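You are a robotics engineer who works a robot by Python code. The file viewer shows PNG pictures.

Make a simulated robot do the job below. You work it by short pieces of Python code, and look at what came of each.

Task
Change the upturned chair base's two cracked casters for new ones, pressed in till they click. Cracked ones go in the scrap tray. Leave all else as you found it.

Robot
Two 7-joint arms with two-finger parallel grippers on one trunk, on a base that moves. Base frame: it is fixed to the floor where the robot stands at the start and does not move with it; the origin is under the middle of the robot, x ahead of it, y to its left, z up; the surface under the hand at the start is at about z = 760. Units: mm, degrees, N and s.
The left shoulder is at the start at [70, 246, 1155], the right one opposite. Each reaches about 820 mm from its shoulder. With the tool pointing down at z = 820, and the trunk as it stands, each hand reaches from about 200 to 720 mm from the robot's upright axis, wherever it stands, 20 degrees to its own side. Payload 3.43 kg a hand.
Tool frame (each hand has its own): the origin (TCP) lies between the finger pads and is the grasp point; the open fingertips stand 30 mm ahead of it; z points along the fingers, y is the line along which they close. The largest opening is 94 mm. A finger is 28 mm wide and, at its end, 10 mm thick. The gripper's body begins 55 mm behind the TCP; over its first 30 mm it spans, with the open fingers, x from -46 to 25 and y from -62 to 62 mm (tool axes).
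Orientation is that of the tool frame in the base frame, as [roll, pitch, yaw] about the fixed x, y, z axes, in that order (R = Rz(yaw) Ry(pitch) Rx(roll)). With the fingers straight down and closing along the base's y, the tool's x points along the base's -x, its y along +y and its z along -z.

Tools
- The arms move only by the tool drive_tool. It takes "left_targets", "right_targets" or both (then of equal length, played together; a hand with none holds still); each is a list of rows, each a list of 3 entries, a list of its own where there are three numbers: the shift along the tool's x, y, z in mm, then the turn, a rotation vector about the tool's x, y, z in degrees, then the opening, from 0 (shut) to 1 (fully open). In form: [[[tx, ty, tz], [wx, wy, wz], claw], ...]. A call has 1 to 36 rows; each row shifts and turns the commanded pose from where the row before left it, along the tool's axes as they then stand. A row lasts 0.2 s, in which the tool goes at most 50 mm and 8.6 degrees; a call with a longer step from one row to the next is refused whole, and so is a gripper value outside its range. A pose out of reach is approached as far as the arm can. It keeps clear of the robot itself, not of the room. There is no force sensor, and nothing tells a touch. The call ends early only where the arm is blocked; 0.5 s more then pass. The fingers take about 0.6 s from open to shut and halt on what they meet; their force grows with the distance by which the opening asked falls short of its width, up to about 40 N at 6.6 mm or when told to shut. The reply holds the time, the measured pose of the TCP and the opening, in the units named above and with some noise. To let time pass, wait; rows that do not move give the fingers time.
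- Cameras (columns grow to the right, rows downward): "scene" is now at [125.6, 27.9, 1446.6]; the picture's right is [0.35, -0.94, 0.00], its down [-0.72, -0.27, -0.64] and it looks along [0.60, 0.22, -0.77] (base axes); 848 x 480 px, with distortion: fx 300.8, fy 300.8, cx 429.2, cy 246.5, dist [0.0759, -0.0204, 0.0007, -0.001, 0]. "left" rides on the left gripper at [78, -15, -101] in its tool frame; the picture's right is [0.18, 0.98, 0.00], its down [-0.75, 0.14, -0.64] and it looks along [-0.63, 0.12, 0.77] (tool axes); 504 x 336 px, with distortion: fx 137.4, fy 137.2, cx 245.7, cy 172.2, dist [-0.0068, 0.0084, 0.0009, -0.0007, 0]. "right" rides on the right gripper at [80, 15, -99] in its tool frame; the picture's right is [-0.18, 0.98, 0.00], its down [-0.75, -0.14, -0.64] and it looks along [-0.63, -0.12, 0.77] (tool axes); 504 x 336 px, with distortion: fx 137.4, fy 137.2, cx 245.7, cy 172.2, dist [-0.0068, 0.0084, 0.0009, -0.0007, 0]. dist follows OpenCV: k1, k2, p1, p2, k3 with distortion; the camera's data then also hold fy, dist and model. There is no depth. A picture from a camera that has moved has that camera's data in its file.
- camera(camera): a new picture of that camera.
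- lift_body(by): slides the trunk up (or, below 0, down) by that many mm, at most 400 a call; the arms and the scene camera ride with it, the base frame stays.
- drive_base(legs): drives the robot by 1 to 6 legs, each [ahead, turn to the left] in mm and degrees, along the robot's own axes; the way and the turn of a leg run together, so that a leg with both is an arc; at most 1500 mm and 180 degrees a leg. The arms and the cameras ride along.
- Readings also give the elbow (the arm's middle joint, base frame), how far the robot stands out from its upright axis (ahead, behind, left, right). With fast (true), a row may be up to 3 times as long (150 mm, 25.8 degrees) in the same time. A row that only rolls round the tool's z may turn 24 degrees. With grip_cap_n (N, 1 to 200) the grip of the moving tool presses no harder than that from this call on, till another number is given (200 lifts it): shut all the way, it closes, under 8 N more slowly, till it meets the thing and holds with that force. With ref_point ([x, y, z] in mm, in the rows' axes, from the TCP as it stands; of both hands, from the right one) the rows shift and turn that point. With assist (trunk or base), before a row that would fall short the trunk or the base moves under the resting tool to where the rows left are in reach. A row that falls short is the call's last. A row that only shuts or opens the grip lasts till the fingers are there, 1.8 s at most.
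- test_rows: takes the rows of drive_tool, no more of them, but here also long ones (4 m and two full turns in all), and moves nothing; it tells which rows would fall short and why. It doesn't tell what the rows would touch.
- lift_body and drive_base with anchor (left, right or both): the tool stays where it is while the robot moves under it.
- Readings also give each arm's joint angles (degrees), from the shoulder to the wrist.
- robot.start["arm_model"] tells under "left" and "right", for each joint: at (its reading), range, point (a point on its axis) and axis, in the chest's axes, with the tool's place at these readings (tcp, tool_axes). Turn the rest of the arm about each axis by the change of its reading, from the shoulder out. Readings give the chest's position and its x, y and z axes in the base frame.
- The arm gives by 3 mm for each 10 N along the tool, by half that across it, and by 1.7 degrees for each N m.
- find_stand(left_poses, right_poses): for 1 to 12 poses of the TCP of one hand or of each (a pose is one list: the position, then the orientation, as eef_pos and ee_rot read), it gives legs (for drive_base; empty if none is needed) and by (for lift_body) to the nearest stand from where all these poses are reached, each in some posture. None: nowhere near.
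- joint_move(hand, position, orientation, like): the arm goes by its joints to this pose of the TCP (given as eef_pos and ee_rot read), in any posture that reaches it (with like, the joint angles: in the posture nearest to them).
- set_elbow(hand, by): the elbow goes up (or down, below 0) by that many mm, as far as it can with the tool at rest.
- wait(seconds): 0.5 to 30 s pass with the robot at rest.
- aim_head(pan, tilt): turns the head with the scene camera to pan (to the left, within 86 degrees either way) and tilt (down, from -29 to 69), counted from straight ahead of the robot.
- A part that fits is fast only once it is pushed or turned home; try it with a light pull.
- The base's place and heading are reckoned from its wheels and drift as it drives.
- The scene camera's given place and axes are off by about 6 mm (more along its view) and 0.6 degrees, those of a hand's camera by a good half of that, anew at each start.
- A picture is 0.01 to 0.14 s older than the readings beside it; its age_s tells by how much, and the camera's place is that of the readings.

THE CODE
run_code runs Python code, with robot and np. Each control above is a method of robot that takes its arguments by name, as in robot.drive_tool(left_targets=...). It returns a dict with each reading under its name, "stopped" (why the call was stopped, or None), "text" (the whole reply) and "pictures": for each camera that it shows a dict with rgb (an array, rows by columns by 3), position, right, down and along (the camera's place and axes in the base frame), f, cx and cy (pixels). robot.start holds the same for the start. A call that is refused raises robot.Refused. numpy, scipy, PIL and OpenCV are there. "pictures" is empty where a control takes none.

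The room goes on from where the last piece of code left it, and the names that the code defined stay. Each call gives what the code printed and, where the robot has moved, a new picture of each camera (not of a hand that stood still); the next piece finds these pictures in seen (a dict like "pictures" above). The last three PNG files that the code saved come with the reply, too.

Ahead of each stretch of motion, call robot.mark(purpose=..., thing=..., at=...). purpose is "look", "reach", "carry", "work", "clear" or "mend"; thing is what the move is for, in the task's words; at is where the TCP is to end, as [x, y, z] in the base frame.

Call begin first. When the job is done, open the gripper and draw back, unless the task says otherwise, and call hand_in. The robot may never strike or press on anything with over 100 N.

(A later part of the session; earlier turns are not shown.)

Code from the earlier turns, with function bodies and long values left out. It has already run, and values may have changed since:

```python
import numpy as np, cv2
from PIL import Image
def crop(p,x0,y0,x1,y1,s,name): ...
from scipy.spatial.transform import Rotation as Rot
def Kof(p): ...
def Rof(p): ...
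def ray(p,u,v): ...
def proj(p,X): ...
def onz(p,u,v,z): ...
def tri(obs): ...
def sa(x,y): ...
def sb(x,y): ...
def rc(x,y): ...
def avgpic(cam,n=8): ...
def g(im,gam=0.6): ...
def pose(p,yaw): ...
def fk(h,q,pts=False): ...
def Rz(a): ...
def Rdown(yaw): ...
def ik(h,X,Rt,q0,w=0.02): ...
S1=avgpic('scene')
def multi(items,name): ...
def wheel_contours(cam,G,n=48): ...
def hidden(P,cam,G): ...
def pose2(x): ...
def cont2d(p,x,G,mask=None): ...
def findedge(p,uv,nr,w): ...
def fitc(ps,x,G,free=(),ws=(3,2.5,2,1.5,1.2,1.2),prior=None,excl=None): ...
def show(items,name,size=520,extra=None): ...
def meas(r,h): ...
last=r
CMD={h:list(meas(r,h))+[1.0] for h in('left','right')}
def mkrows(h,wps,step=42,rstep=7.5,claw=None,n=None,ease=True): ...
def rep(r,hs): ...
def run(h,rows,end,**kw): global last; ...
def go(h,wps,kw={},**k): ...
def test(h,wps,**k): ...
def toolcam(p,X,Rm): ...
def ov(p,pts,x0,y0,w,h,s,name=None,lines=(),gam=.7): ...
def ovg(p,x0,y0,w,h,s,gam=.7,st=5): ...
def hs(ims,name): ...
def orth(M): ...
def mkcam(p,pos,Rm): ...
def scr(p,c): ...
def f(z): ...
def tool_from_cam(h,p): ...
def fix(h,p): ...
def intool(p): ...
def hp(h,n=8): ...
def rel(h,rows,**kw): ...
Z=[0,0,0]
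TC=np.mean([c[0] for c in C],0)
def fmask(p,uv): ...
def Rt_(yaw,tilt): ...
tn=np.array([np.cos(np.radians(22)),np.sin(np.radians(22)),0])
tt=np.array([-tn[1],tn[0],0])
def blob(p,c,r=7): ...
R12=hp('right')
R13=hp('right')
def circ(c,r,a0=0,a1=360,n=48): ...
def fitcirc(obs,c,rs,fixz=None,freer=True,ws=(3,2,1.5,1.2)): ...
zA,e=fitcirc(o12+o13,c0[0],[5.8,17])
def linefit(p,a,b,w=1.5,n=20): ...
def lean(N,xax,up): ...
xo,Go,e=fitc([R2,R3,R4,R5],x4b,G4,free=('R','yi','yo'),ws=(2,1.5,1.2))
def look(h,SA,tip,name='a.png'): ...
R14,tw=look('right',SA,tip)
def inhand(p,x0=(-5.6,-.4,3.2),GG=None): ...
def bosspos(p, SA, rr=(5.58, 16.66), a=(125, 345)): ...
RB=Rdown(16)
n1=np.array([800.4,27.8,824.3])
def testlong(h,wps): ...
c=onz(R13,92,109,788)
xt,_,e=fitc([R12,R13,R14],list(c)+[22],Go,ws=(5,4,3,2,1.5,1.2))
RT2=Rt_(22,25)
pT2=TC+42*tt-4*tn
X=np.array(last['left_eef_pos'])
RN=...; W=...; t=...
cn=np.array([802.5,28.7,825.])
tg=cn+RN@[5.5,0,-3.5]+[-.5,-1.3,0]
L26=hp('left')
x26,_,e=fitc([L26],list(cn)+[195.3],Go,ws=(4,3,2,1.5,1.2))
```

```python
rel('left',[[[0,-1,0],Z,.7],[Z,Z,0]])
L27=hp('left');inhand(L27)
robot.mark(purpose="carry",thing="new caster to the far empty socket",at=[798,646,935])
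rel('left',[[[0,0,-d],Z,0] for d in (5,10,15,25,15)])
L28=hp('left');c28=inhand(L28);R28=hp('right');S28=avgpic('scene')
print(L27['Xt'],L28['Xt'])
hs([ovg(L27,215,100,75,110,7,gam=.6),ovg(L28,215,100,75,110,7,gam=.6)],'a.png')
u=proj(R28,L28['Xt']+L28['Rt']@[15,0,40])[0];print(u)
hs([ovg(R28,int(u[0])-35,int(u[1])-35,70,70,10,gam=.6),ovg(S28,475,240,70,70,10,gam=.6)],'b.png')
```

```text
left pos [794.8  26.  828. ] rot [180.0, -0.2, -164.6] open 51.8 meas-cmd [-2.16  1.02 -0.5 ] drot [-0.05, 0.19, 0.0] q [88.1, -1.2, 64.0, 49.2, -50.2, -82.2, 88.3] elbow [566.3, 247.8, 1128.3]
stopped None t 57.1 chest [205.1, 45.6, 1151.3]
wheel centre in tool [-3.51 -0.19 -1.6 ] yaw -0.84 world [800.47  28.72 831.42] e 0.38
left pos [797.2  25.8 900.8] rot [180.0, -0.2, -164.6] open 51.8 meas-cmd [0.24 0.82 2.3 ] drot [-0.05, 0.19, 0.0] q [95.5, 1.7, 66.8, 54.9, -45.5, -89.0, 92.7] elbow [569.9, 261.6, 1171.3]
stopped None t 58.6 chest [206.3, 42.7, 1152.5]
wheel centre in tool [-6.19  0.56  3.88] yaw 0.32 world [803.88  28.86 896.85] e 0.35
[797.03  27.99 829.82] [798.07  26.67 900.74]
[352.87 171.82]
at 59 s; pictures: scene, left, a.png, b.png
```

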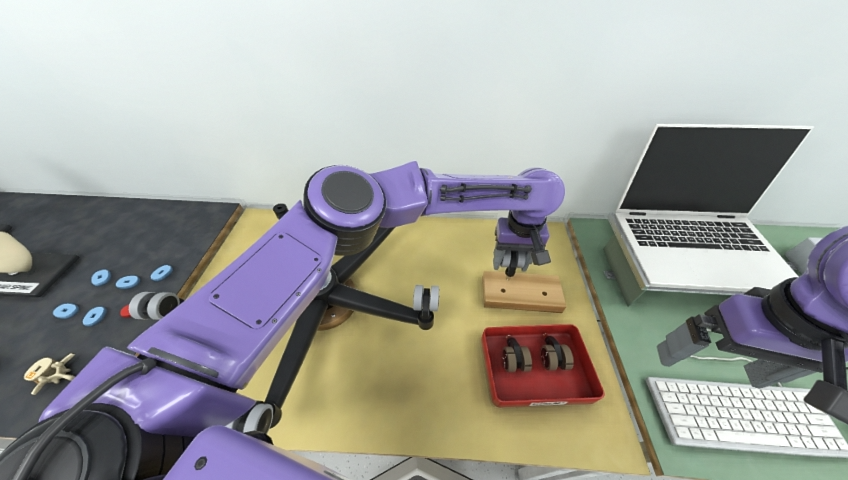

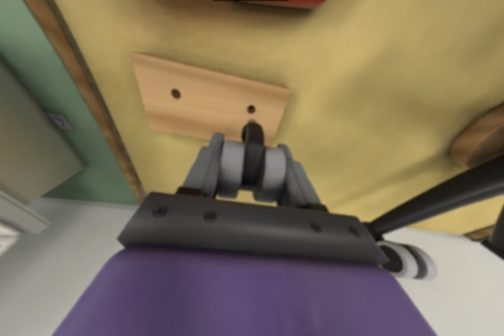

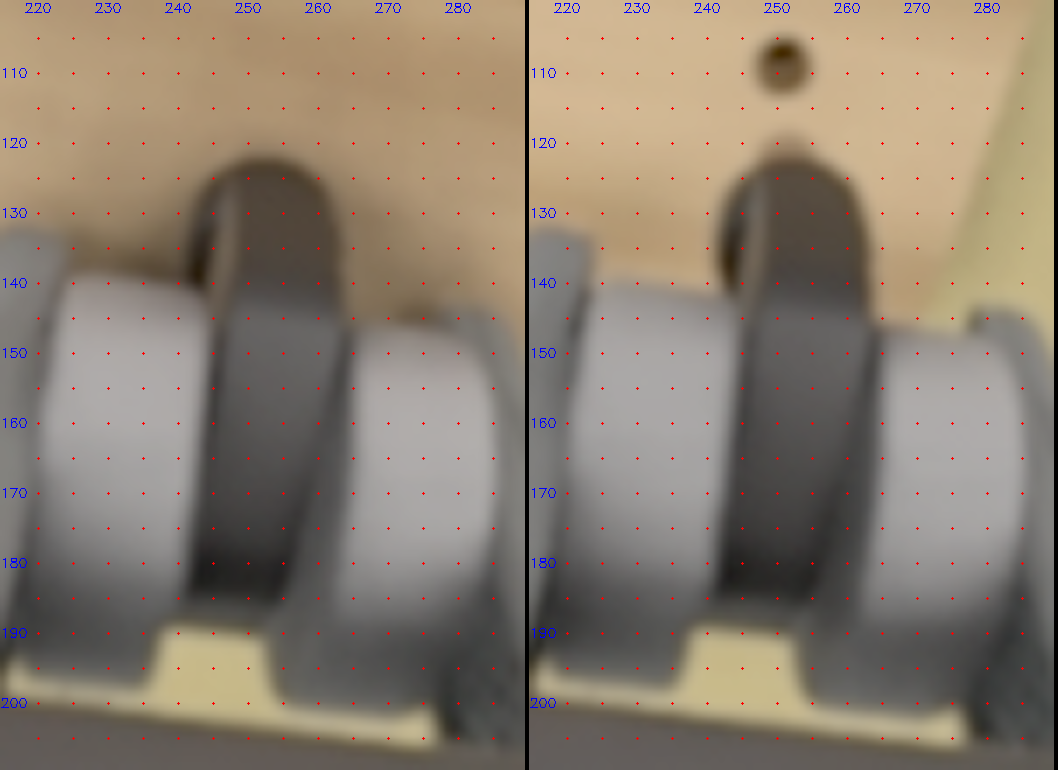

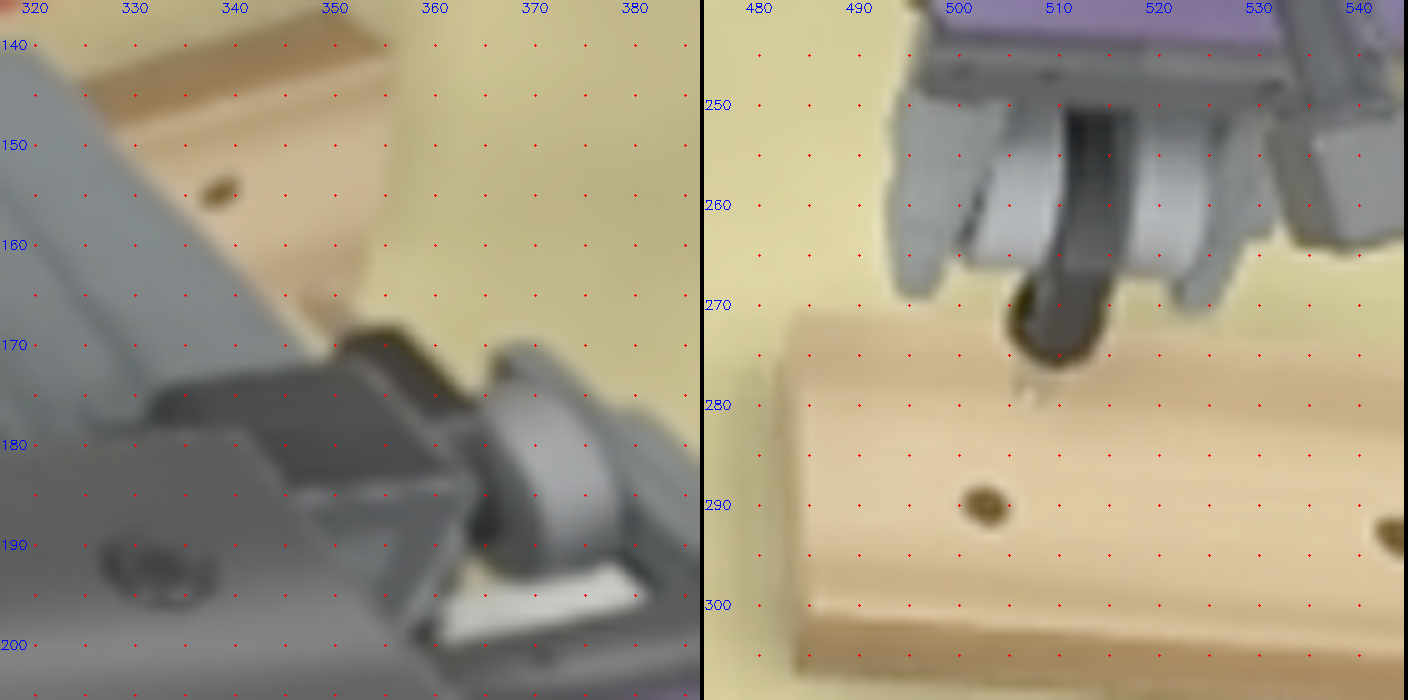

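```python
hz,e=fitcirc([(L28,0,0,360)],onz(L28,250.8,109,789.5),[5.7],fixz=789.5);print(hz,e,'hole in tool at grip',L27['Rt'].T@(hz[:3]-L27['Xt']),L26['Rt'].T@(hz[:3]-L26['Xt']))
SB=np.array([767.2,636.3,907.])+Rz(16)@[19.2,0,-39];print(SB)
tipL=np.array([16.8,.5,61.5]);RIL=Rt_(16,3.2)
W=[([785,70,975],RN),([765,250,1025],Rt_(16,1)),([785,480,1015],Rt_(16,2.5)),([808,588,975],RIL)]
t=test('left',W+[(SB+[0,0,25]-RIL@tipL,RIL),(SB+[0,0,-33]-RIL@tipL,RIL)])
if 'every row' in t['text']:
    go('left',W)
    L29=hp('left');print(L29['Xt']);inhand(L29)
    u=proj(L29,SB)[0];print(u)
    hs([ovg(L29,int(u[0])-25,int(u[1])-25,50,50,15,gam=.5),ovg(L29,228,100,50,50,15,gam=.6)],'a.png')
```

```text
[780.94  22.96 789.5    5.21] 0.07004860287712687 hole in tool at grip [16.8  -0.66 40.34] [17.07  0.21 41.14]
[785.66 641.59 868.  ]
19 every row is in reach
left pos [804.4 590.2 972.8] rot [-179.9, 2.9, -163.8] open 51.8 meas-cmd [-3.6  2.2 -2.2] drot [-0.18, 0.26, 0.19] q [102.6, 56.1, 66.6, 48.0, -46.1, -99.0, 38.2] elbow [471.3, 507.2, 1182.0]
stopped None t 63.1 chest [205.4, 43.5, 1155.1]
[807.27 590.09 975.14]
wheel centre in tool [-5.49  0.16  3.19] yaw 0.63 world [812.64 591.82 972.23] e 0.32
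[287.19 121.76]
at 63 s; pictures: scene, left, a.png
```

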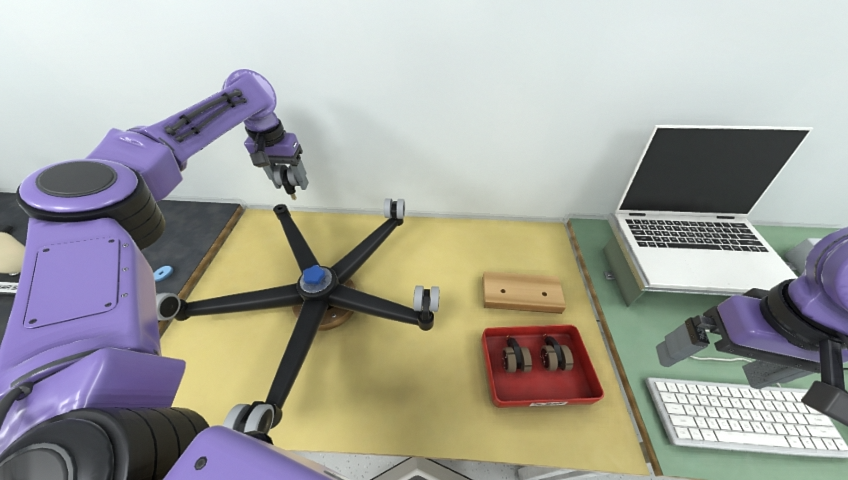

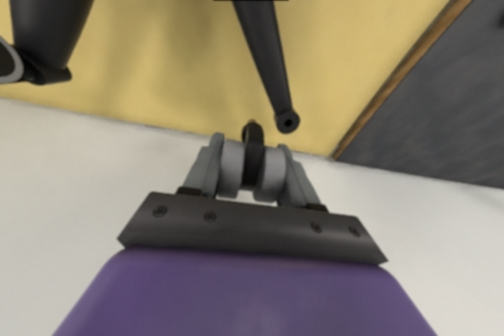

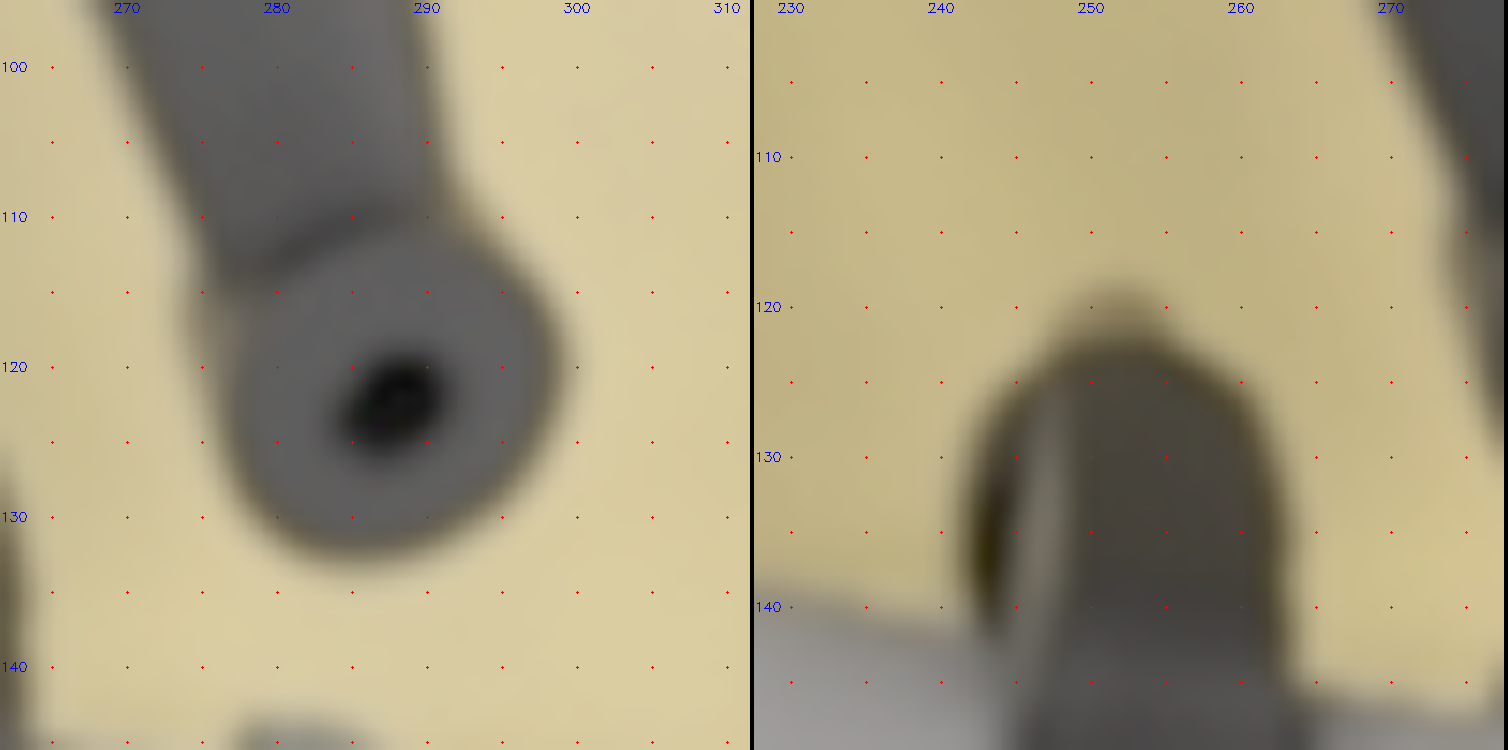

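```python
o29=[(L29,0,0,360),(L29,1,-90,170)]
z29,e=fitcirc(o29,SB,zA[3:],fixz=868);print(z29,e)
Xd=z29[:3]+[0,0,22]-RIL@tipL;print(Xd)
go('left',[(Xd+[2,-12,10],RIL),(Xd+[0,-1.5,0],RIL)],step=25)
L30,tw=look('left',z29[:3],tipL);S30=avgpic('scene')
o30=[(L30,0,90,300),(L30,1,60,150),(L30,1,-80,-30)]
z30,e=fitcirc(o30,z29[:3],z29[3:],fixz=868,freer=False);print(z30,e,'tip-socket',tw-z30[:3])
zj,e=fitcirc(o29+o30,z29[:3],z29[3:]);print('joint',zj,e)
T30=intool(L30)
for zt in(59,61,63): print('stem tip',zt,fitcirc([(T30,0,-75,75)],[16.8,.5,zt],[5.4],fixz=zt,freer=False,ws=(2,1.5,1.2)))
sk=np.vstack([circ(z30[:3],r)[0] for r in z30[3:]]+[circ(tipL,5.4)[0]@L30['Rt'].T+L30['Xt']])
hs([ovg(L30,228,95,50,50,15,gam=.5),ov(L30,sk,228,95,50,50,15,gam=.5)],'a.png')
hs([ovg(S30,255,180,45,45,16,gam=.6)],'b.png')
```

```text
[786.47 643.04 868.     5.12  16.49] 0.16294788232524687
[799.43 646.23 952.34]
left pos [798.4 646.4 951.3] rot [-179.9, 3.3, -163.7] open 51.8 meas-cmd [-1.03  1.67 -1.04] drot [-0.07, -0.12, 0.29] q [96.0, 51.6, 67.1, 29.8, -42.2, -97.3, 23.9] elbow [486.8, 494.4, 1164.4]
stopped None t 64.3 chest [205.5, 43.5, 1155.1]
Xt [800.47 646.48 952.47] [-179.85    3.35 -163.72] cmd-Xt [-1.04 -1.75 -0.12] tip-socket [ 1.25  0.08 22.09]
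[786.38 641.31 868.     5.12  16.49] 0.1570059974473742 tip-socket [ 1.34  1.81 22.09]
joint [785.13 640.52 873.25   5.16  16.01] 0.17498898431401222
stem tip 59 (array([17.69,  0.01, 59.  ,  5.4 ]), 0.1475654504377377)
stem tip 61 (array([17.07,  0.25, 61.  ,  5.4 ]), 0.14742563493701308)
stem tip 63 (array([16.41,  0.47, 63.  ,  5.4 ]), 0.16871869990104843)
at 64 s; pictures: scene, left, a.png, b.png
```

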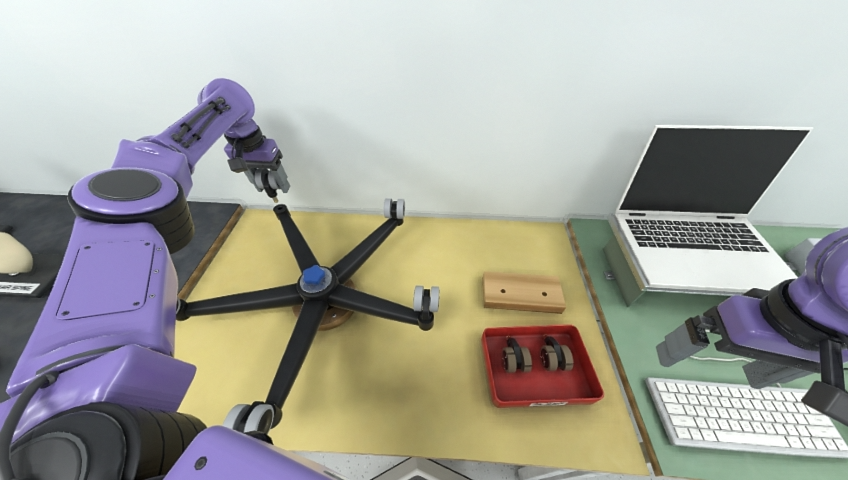

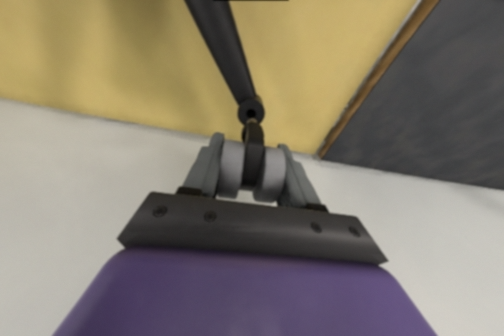

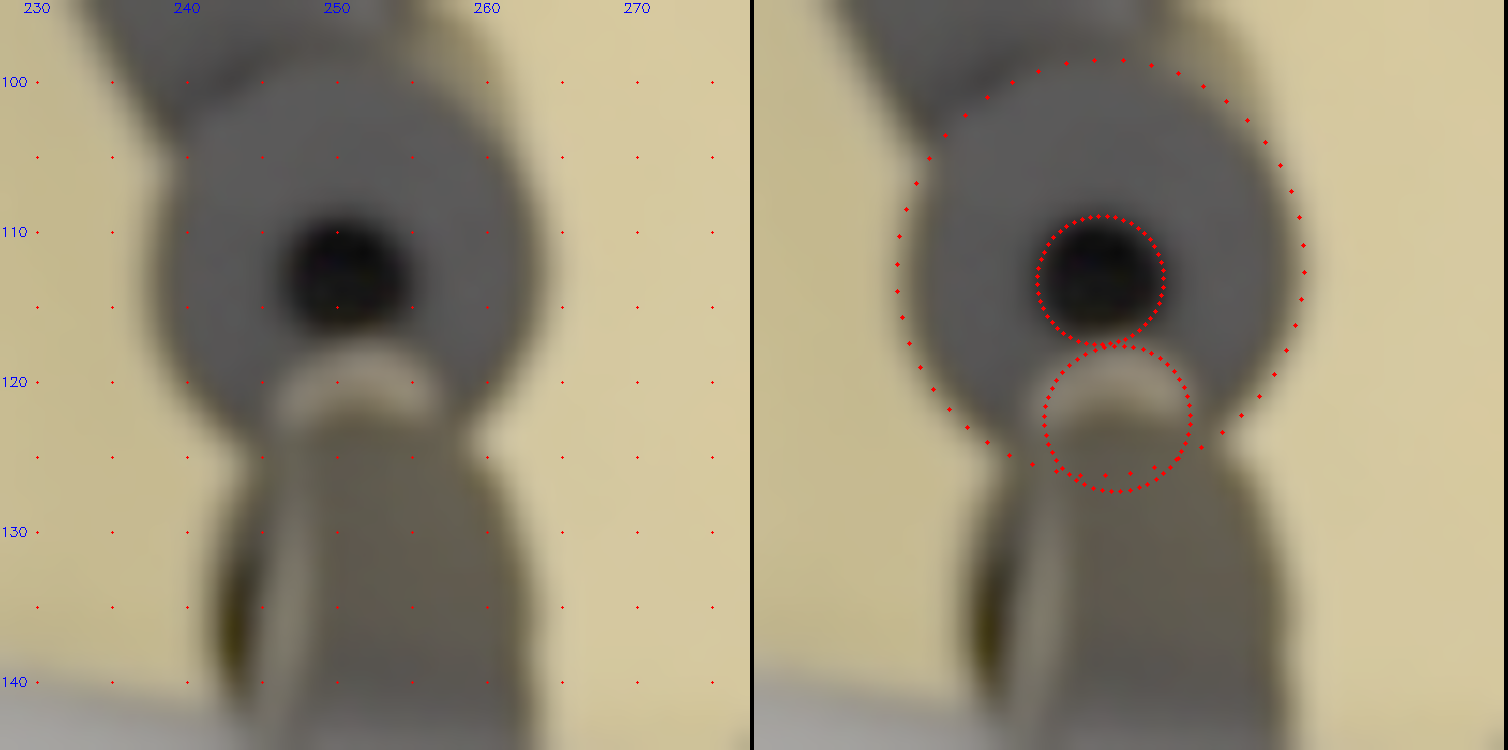

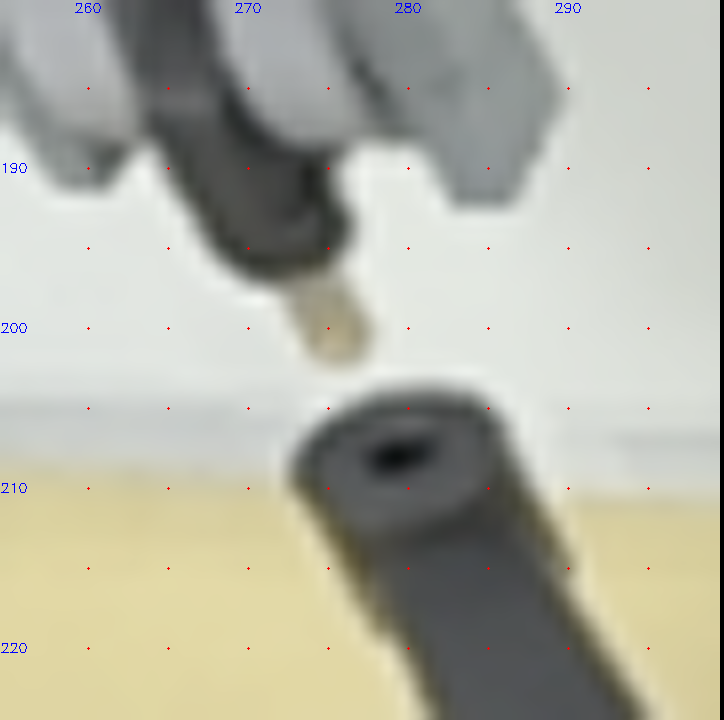

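```python
tipL=np.array([16.9,.3,61.5])
go('left',[(CMD['left'][0]+[-1.2,-1.5,-17],RIL)],n=3)
L31,tw=look('left',z30[:3],tipL);S31=avgpic('scene')
z31,e=fitcirc([(L31,1,70,150),(L31,1,-95,-50),(L31,0,150,250)],z30[:3],z29[3:],fixz=868,freer=False);print(z31,e,'tip-socket',tw-z31[:3])
sk=np.vstack([circ(z31[:3],r)[0] for r in z31[3:]]+[circ(tipL,5.4)[0]@L31['Rt'].T+L31['Xt']])
hs([ovg(L31,228,95,50,50,15,gam=.5),ov(L31,sk,228,95,50,50,15,gam=.5)],'a.png')
hs([ovg(S31,255,180,45,45,16,gam=.6)],'b.png')
```

```text
left pos [797.6 644.8 933.8] rot [-179.9, 3.3, -163.7] open 51.8 meas-cmd [-0.63  1.57 -1.54] drot [-0.07, -0.12, 0.29] q [95.0, 52.8, 66.2, 32.5, -42.9, -94.3, 23.9] elbow [485.4, 498.6, 1159.8]
stopped None t 65.3 chest [205.6, 43.7, 1155.1]
Xt [797.93 644.42 936.39] [ 180.      3.34 -163.65] cmd-Xt [ 0.3  -1.19 -1.05] tip-socket [-1.28 -0.34  6.01]
[786.88 642.11 868.     5.12  16.49] 0.23593237200785744 tip-socket [-1.79 -1.14  6.01]
at 65 s; pictures: scene, left, a.png, b.png
```

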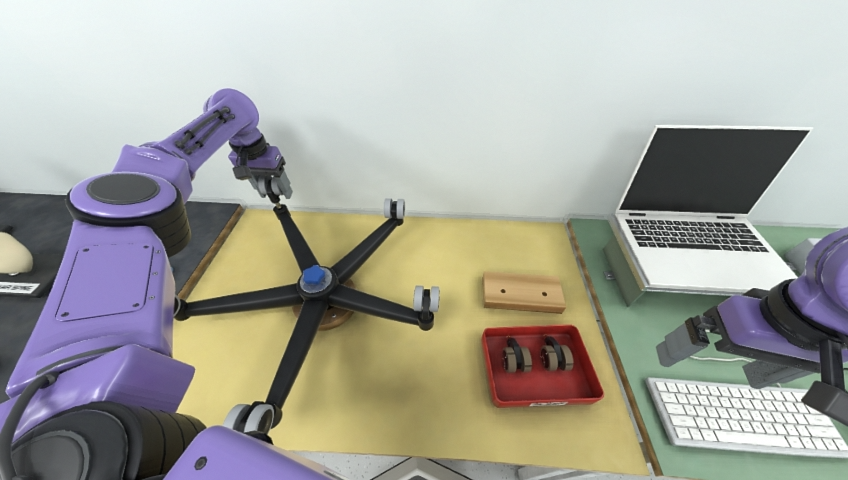

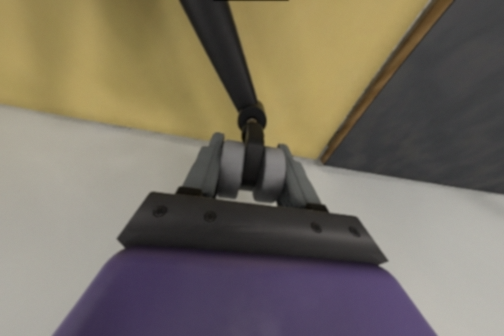

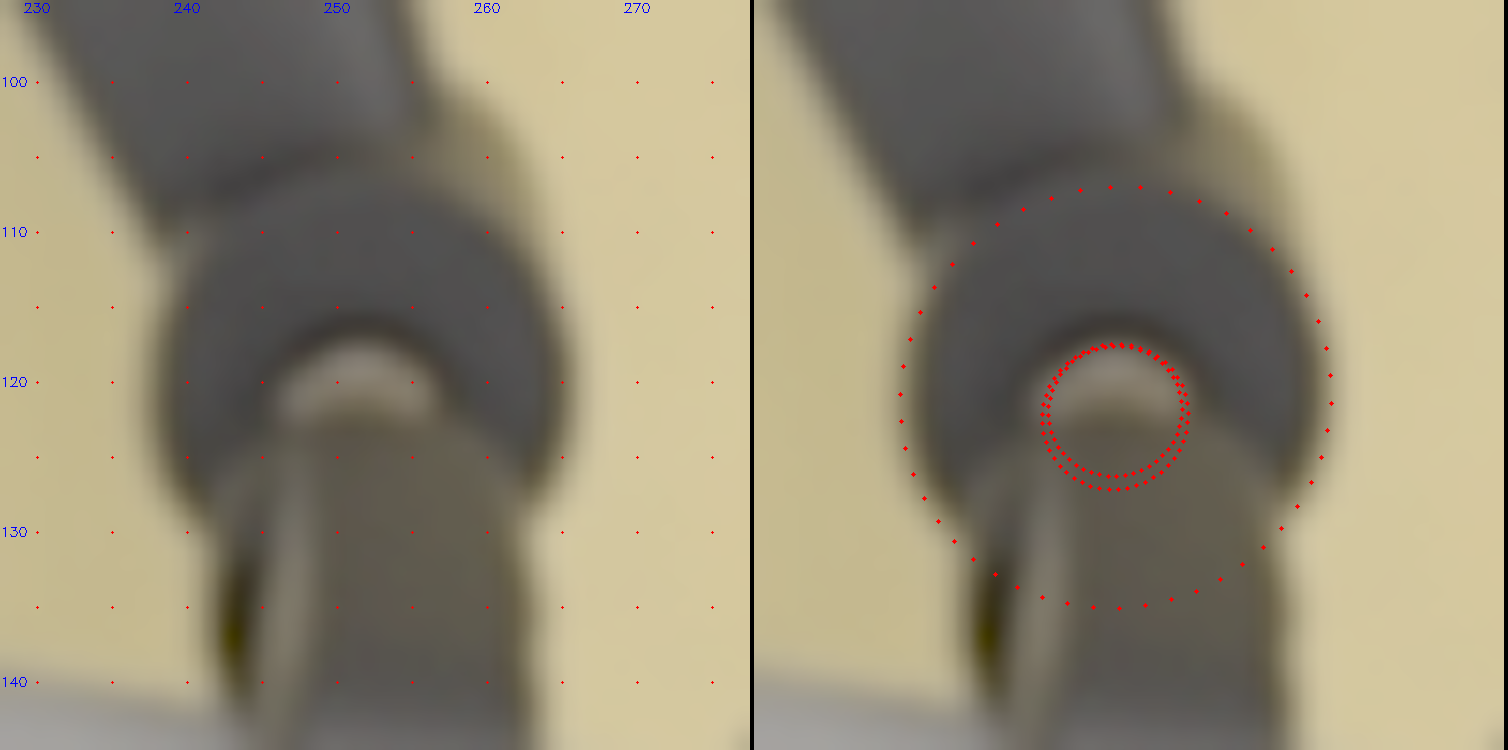

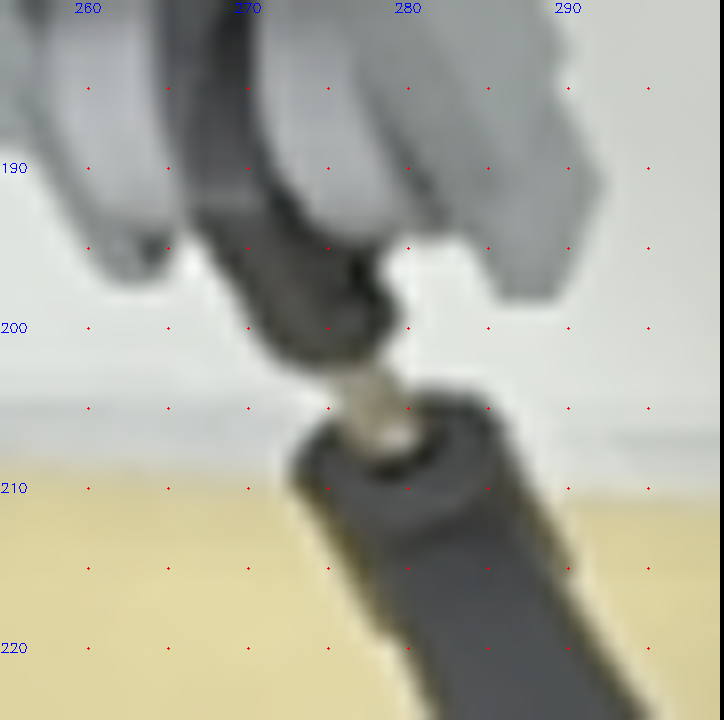

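```python
z31,e=fitcirc([(L31,1,55,160),(L31,1,-100,-35)],z30[:3],z29[3:],fixz=868,freer=False);d=tw-z31[:3];print(z31,e,'tip-socket',d)
robot.mark(purpose="work",thing="new caster: press it into the far socket till it clicks",at=[799,645,910])
cor=np.clip(-d[:2]*.6,-.9,.9)
go('left',[(CMD['left'][0]+[cor[0]*1,cor[1],-3],RIL),(CMD['left'][0]+[cor[0],cor[1],-15],RIL)],n=4,ease=False)
L32,tw=look('left',z31[:3],tipL);S32=avgpic('scene');inhand(L31);inhand(L32)
hs([ovg(L32,228,95,50,50,15,gam=.5),ovg(S32,255,180,45,45,16,gam=.6)],'a.png')
```

```text
[786.27 641.83 868.     5.12  16.49] 0.2115006690484439 tip-socket [-1.17 -0.86  6.01]
left pos [797.4 645.2 919.2] rot [179.9, 3.3, -163.7] open 51.8 meas-cmd [-1.53  1.45 -1.14] drot [0.12, -0.07, 0.31] q [92.8, 51.2, 66.1, 29.8, -42.2, -92.8, 22.1] elbow [489.9, 492.5, 1151.5]
stopped None t 66.5 chest [205.1, 43.8, 1155.1]
Xt [799.37 646.04 922.01] [ 179.82    3.25 -163.75] cmd-Xt [-0.44 -2.29 -1.67] tip-socket [ 0.11  0.94 -8.35]
wheel centre in tool [-6.28  0.63  3.86] yaw 0.21 world [803.99 646.85 932.91] e 0.38
wheel centre in tool [-6.19  0.57  3.78] yaw 0.27 world [805.35 648.38 918.59] e 0.37
at 67 s; pictures: scene, left, a.png
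```

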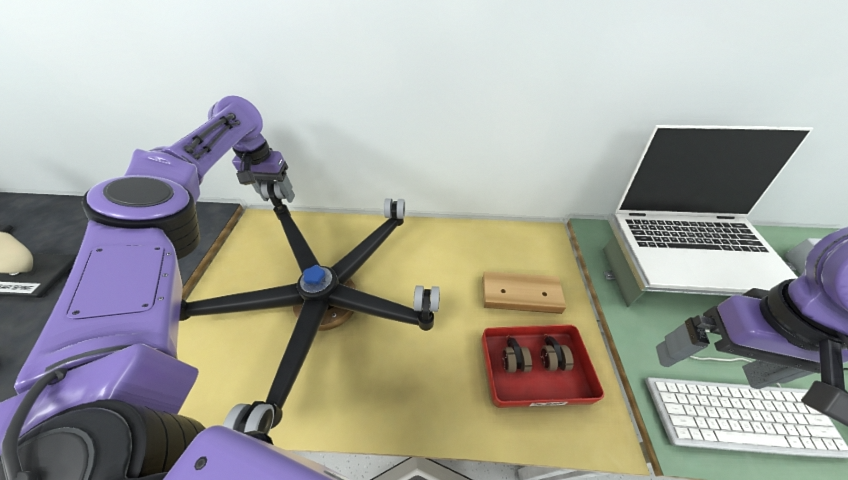

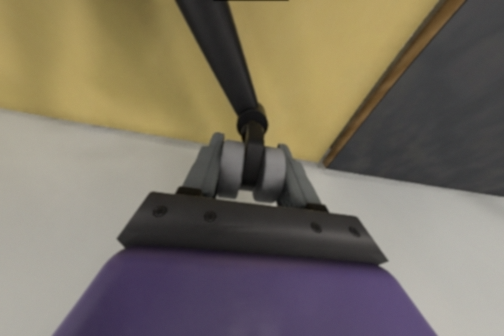

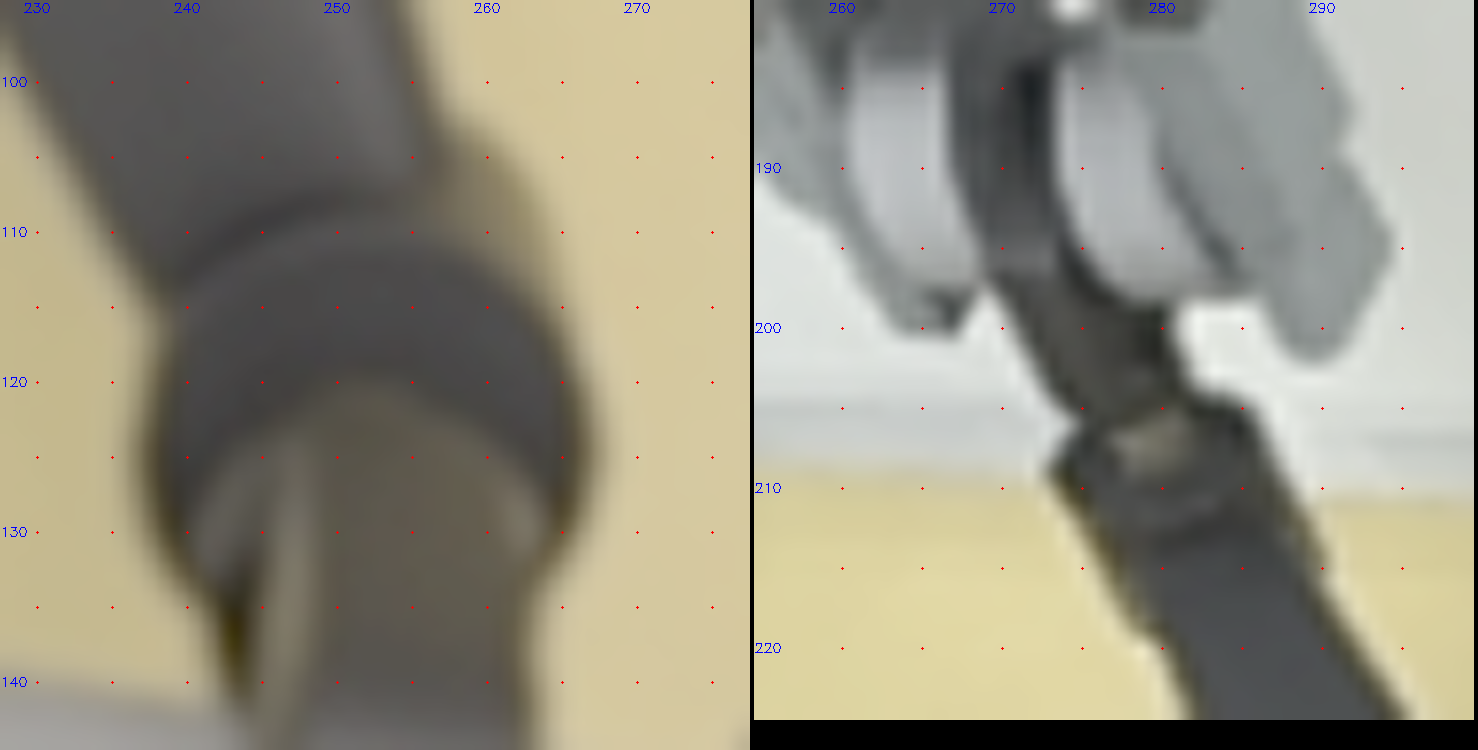

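```python
c=CMD['left'][0].copy();c[2]=897.5
go('left',[(c,RIL)],n=6,ease=False)
L33,tw=look('left',z31[:3],tipL);S33=avgpic('scene');inhand(L33)
hs([ovg(L33,228,95,50,50,15,gam=.5),ovg(S33,255,180,45,45,16,gam=.6)],'a.png')
```

```text
left pos [798.2 644.1 909.6] rot [179.8, 3.0, -163.8] open 51.8 meas-cmd [-0.73  0.35 12.1 ] drot [0.14, 0.25, 0.21] q [89.8, 48.6, 66.4, 24.7, -40.5, -92.2, 19.4] elbow [496.6, 483.8, 1146.0]
stopped None t 68.0 chest [203.6, 43.5, 1156.6]
Xt [799.76 644.81 909.63] [ 179.87    3.14 -163.82] cmd-Xt [ -0.83  -1.06 -12.13] tip-socket [  0.4   -0.36 -20.7 ]
wheel centre in tool [-6.08  0.53  3.69] yaw 0.17 world [805.64 647.07 906.27] e 0.39
at 68 s; pictures: scene, left, a.png
```

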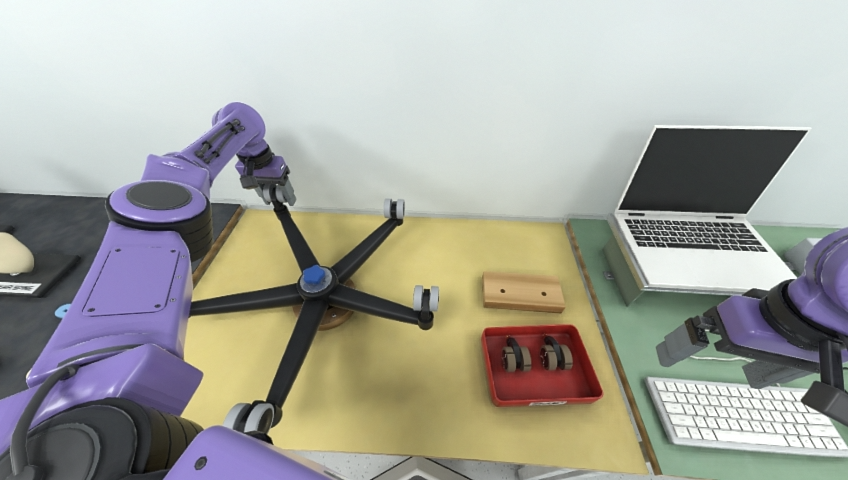

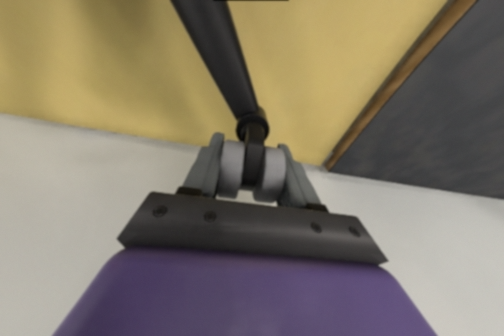

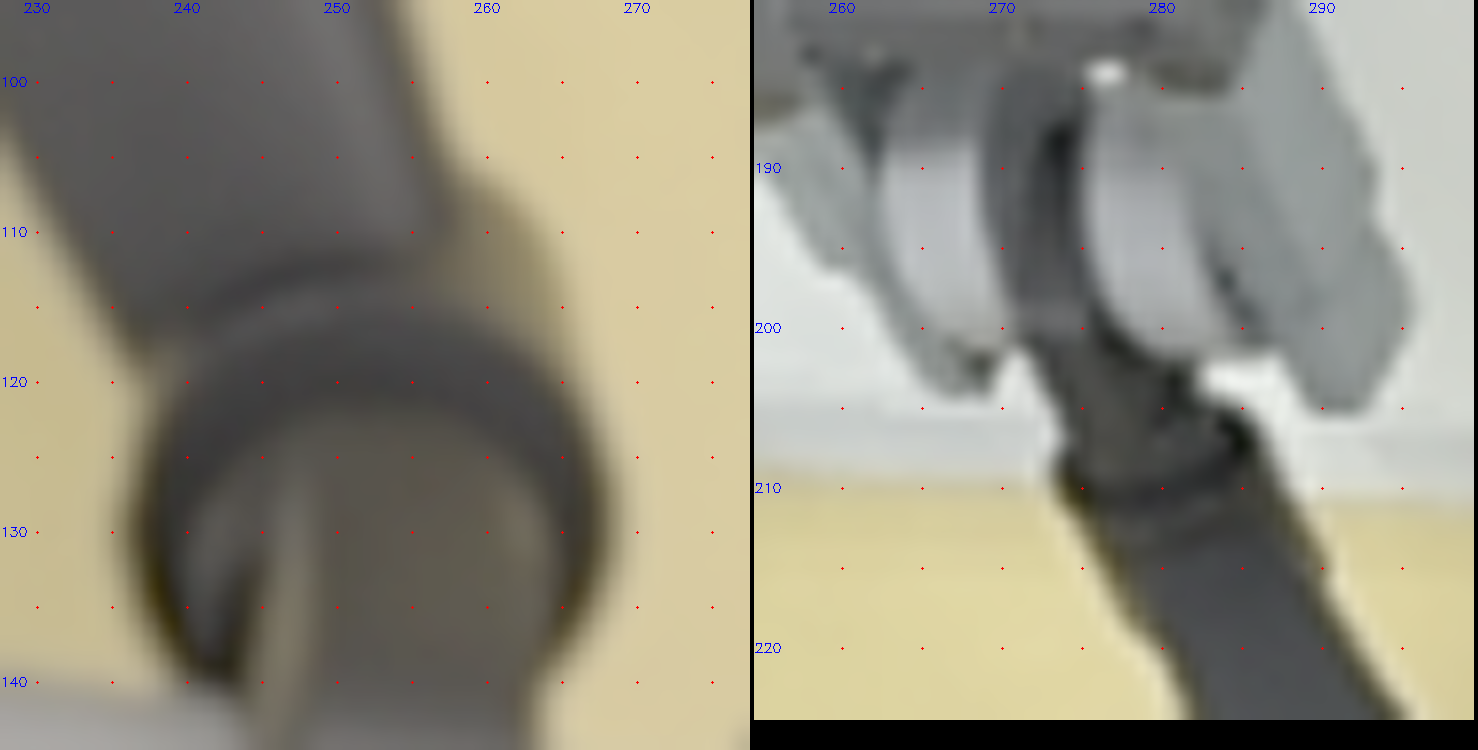

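```python
robot.mark(purpose="work",thing="new caster in the far socket: light pull to check it",at=[799,644,913])
c=CMD['left'][0].copy();c[2]=913.2
go('left',[(c,RIL)],n=4,ease=False)
L34,tw=look('left',z31[:3],tipL);S34=avgpic('scene');inhand(L34)
for p in(L32,L33,L34):
    z,e=fitcirc([(p,1,55,160),(p,1,-100,-35)],z31[:3],z29[3:],fixz=868,freer=False);print(proj(p,z[:3]),e)
hs([ovg(L33,228,95,50,50,15,gam=.5),ovg(L34,228,95,50,50,15,gam=.5)],'a.png')
```

```text
left pos [798.3 644.1 909.6] rot [179.9, 3.0, -163.8] open 51.8 meas-cmd [-0.63  0.35 -3.6 ] drot [0.04, 0.22, 0.21] q [91.2, 50.1, 65.5, 27.8, -41.1, -91.7, 20.7] elbow [492.9, 486.8, 1147.4]
stopped None t 69.2 chest [205.6, 45.0, 1154.8]
Xt [799.7  644.89 909.63] [ 179.92    3.09 -163.82] cmd-Xt [-0.77 -1.15  3.57] tip-socket [  0.3   -0.35 -20.69]
wheel centre in tool [-6.1   0.53  3.71] yaw 0.16 world [805.59 647.16 906.25] e 0.41
[[251.85 125.53]] 0.23587655203865932
[[252.1  130.61]] 0.1606276891026747
[[252.09 130.6 ]] 0.15627759251823006
at 69 s; pictures: scene, a.png
```

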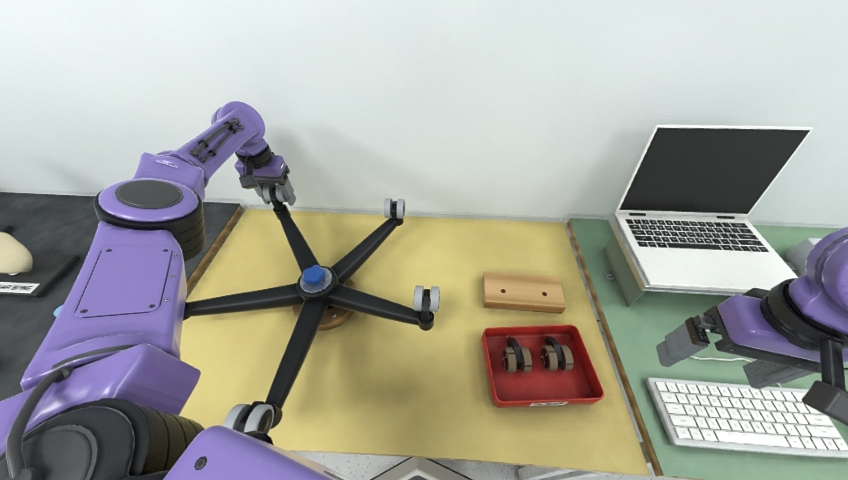

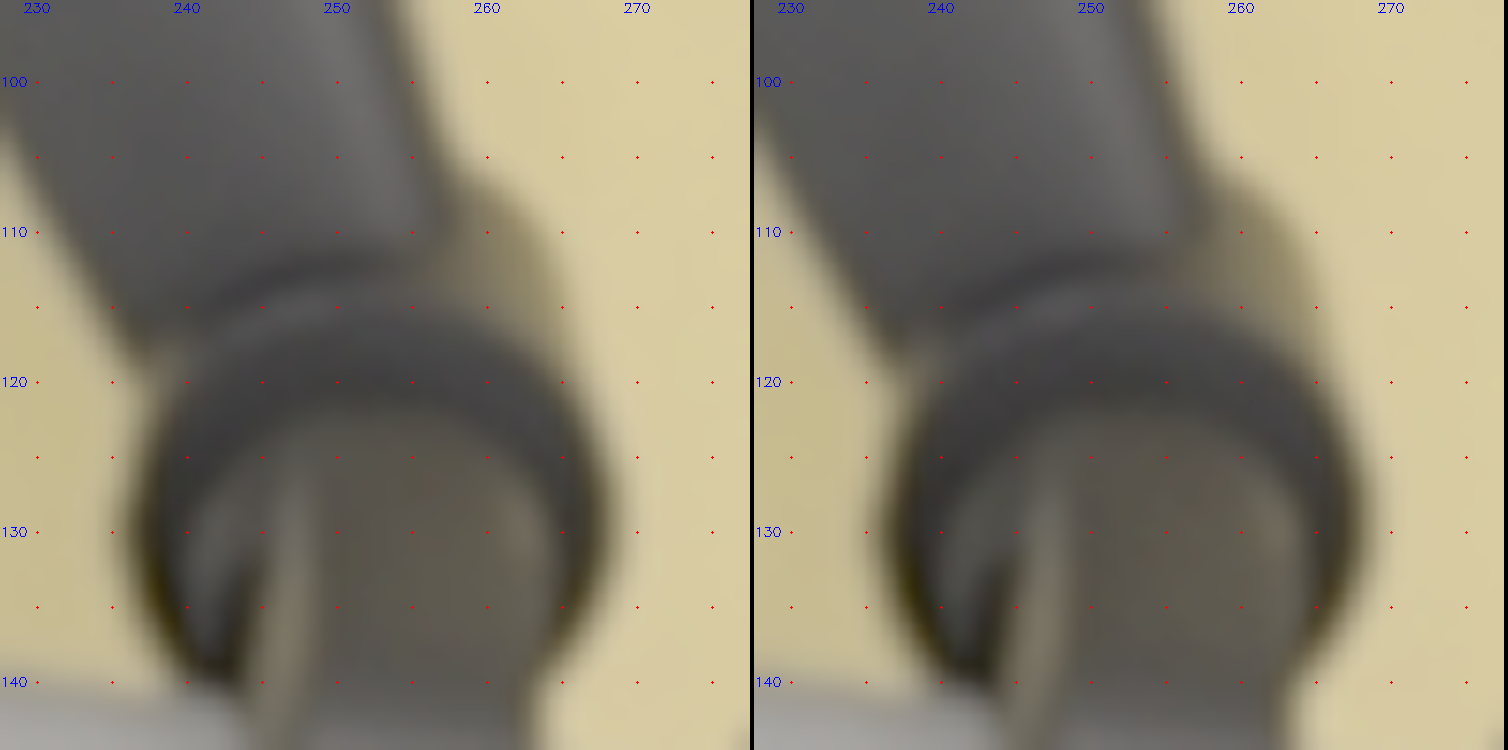

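```python
pk=[660,600,1070]
robot.mark(purpose="clear",thing="new caster in the far socket",at=pk)
c=CMD['left'][0].copy()
rel('left',[[[0,0,3],Z,.3],[Z,Z,.9]])
W=[(c+[-1,0,64],RIL),(pk,Rdown(16))]
t=test('left',W,claw=1.0)
if 'every row' in t['text']:
    go('left',W,claw=1.0)
SE=avgpic('scene');LE=hp('left');RE=hp('right')
hs([ovg(SE,120,170,520,280,3,st=1000)],'a.png')
hs([ovg(SE,250,170,60,60,9,st=1000),ovg(SE,365,180,60,60,9,st=1000),ovg(SE,397,275,60,60,9,st=1000)],'b.png')
d=np.abs(SE['f32']/SE['f32'][215:260,430:560].mean((0,1))-S1['f32']/S1['f32'][215:260,430:560].mean((0,1))).mean(2)
Image.fromarray(cv2.resize(np.clip(d*500,0,255).astype(np.uint8),None,fx=1.7,fy=1.7)).save('c.png')
```

```text
left pos [799.1 643.6 909.8] rot [179.8, 3.0, -163.8] open 84.6 meas-cmd [ 0.   -0.19 -0.4 ] drot [0.14, 0.25, 0.21] q [91.0, 49.6, 65.5, 27.1, -40.8, -91.9, 20.5] elbow [493.8, 483.3, 1143.4]
stopped None t 70.1 chest [205.4, 44.7, 1155.2]
8 every row is in reach
left pos [ 660.8  600.8 1068.5] rot [179.8, 0.1, -163.8] open 93.6 meas-cmd [ 0.8  0.8 -1.5] drot [0.22, -0.04, 0.2] q [127.1, 85.5, 67.3, 85.0, -40.6, -131.8, 65.1] elbow [336.0, 572.9, 1175.6]
stopped None t 72.2 chest [204.7, 44.7, 1153.3]
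at 72 s; pictures: scene, left, a.png, b.png, c.png
```

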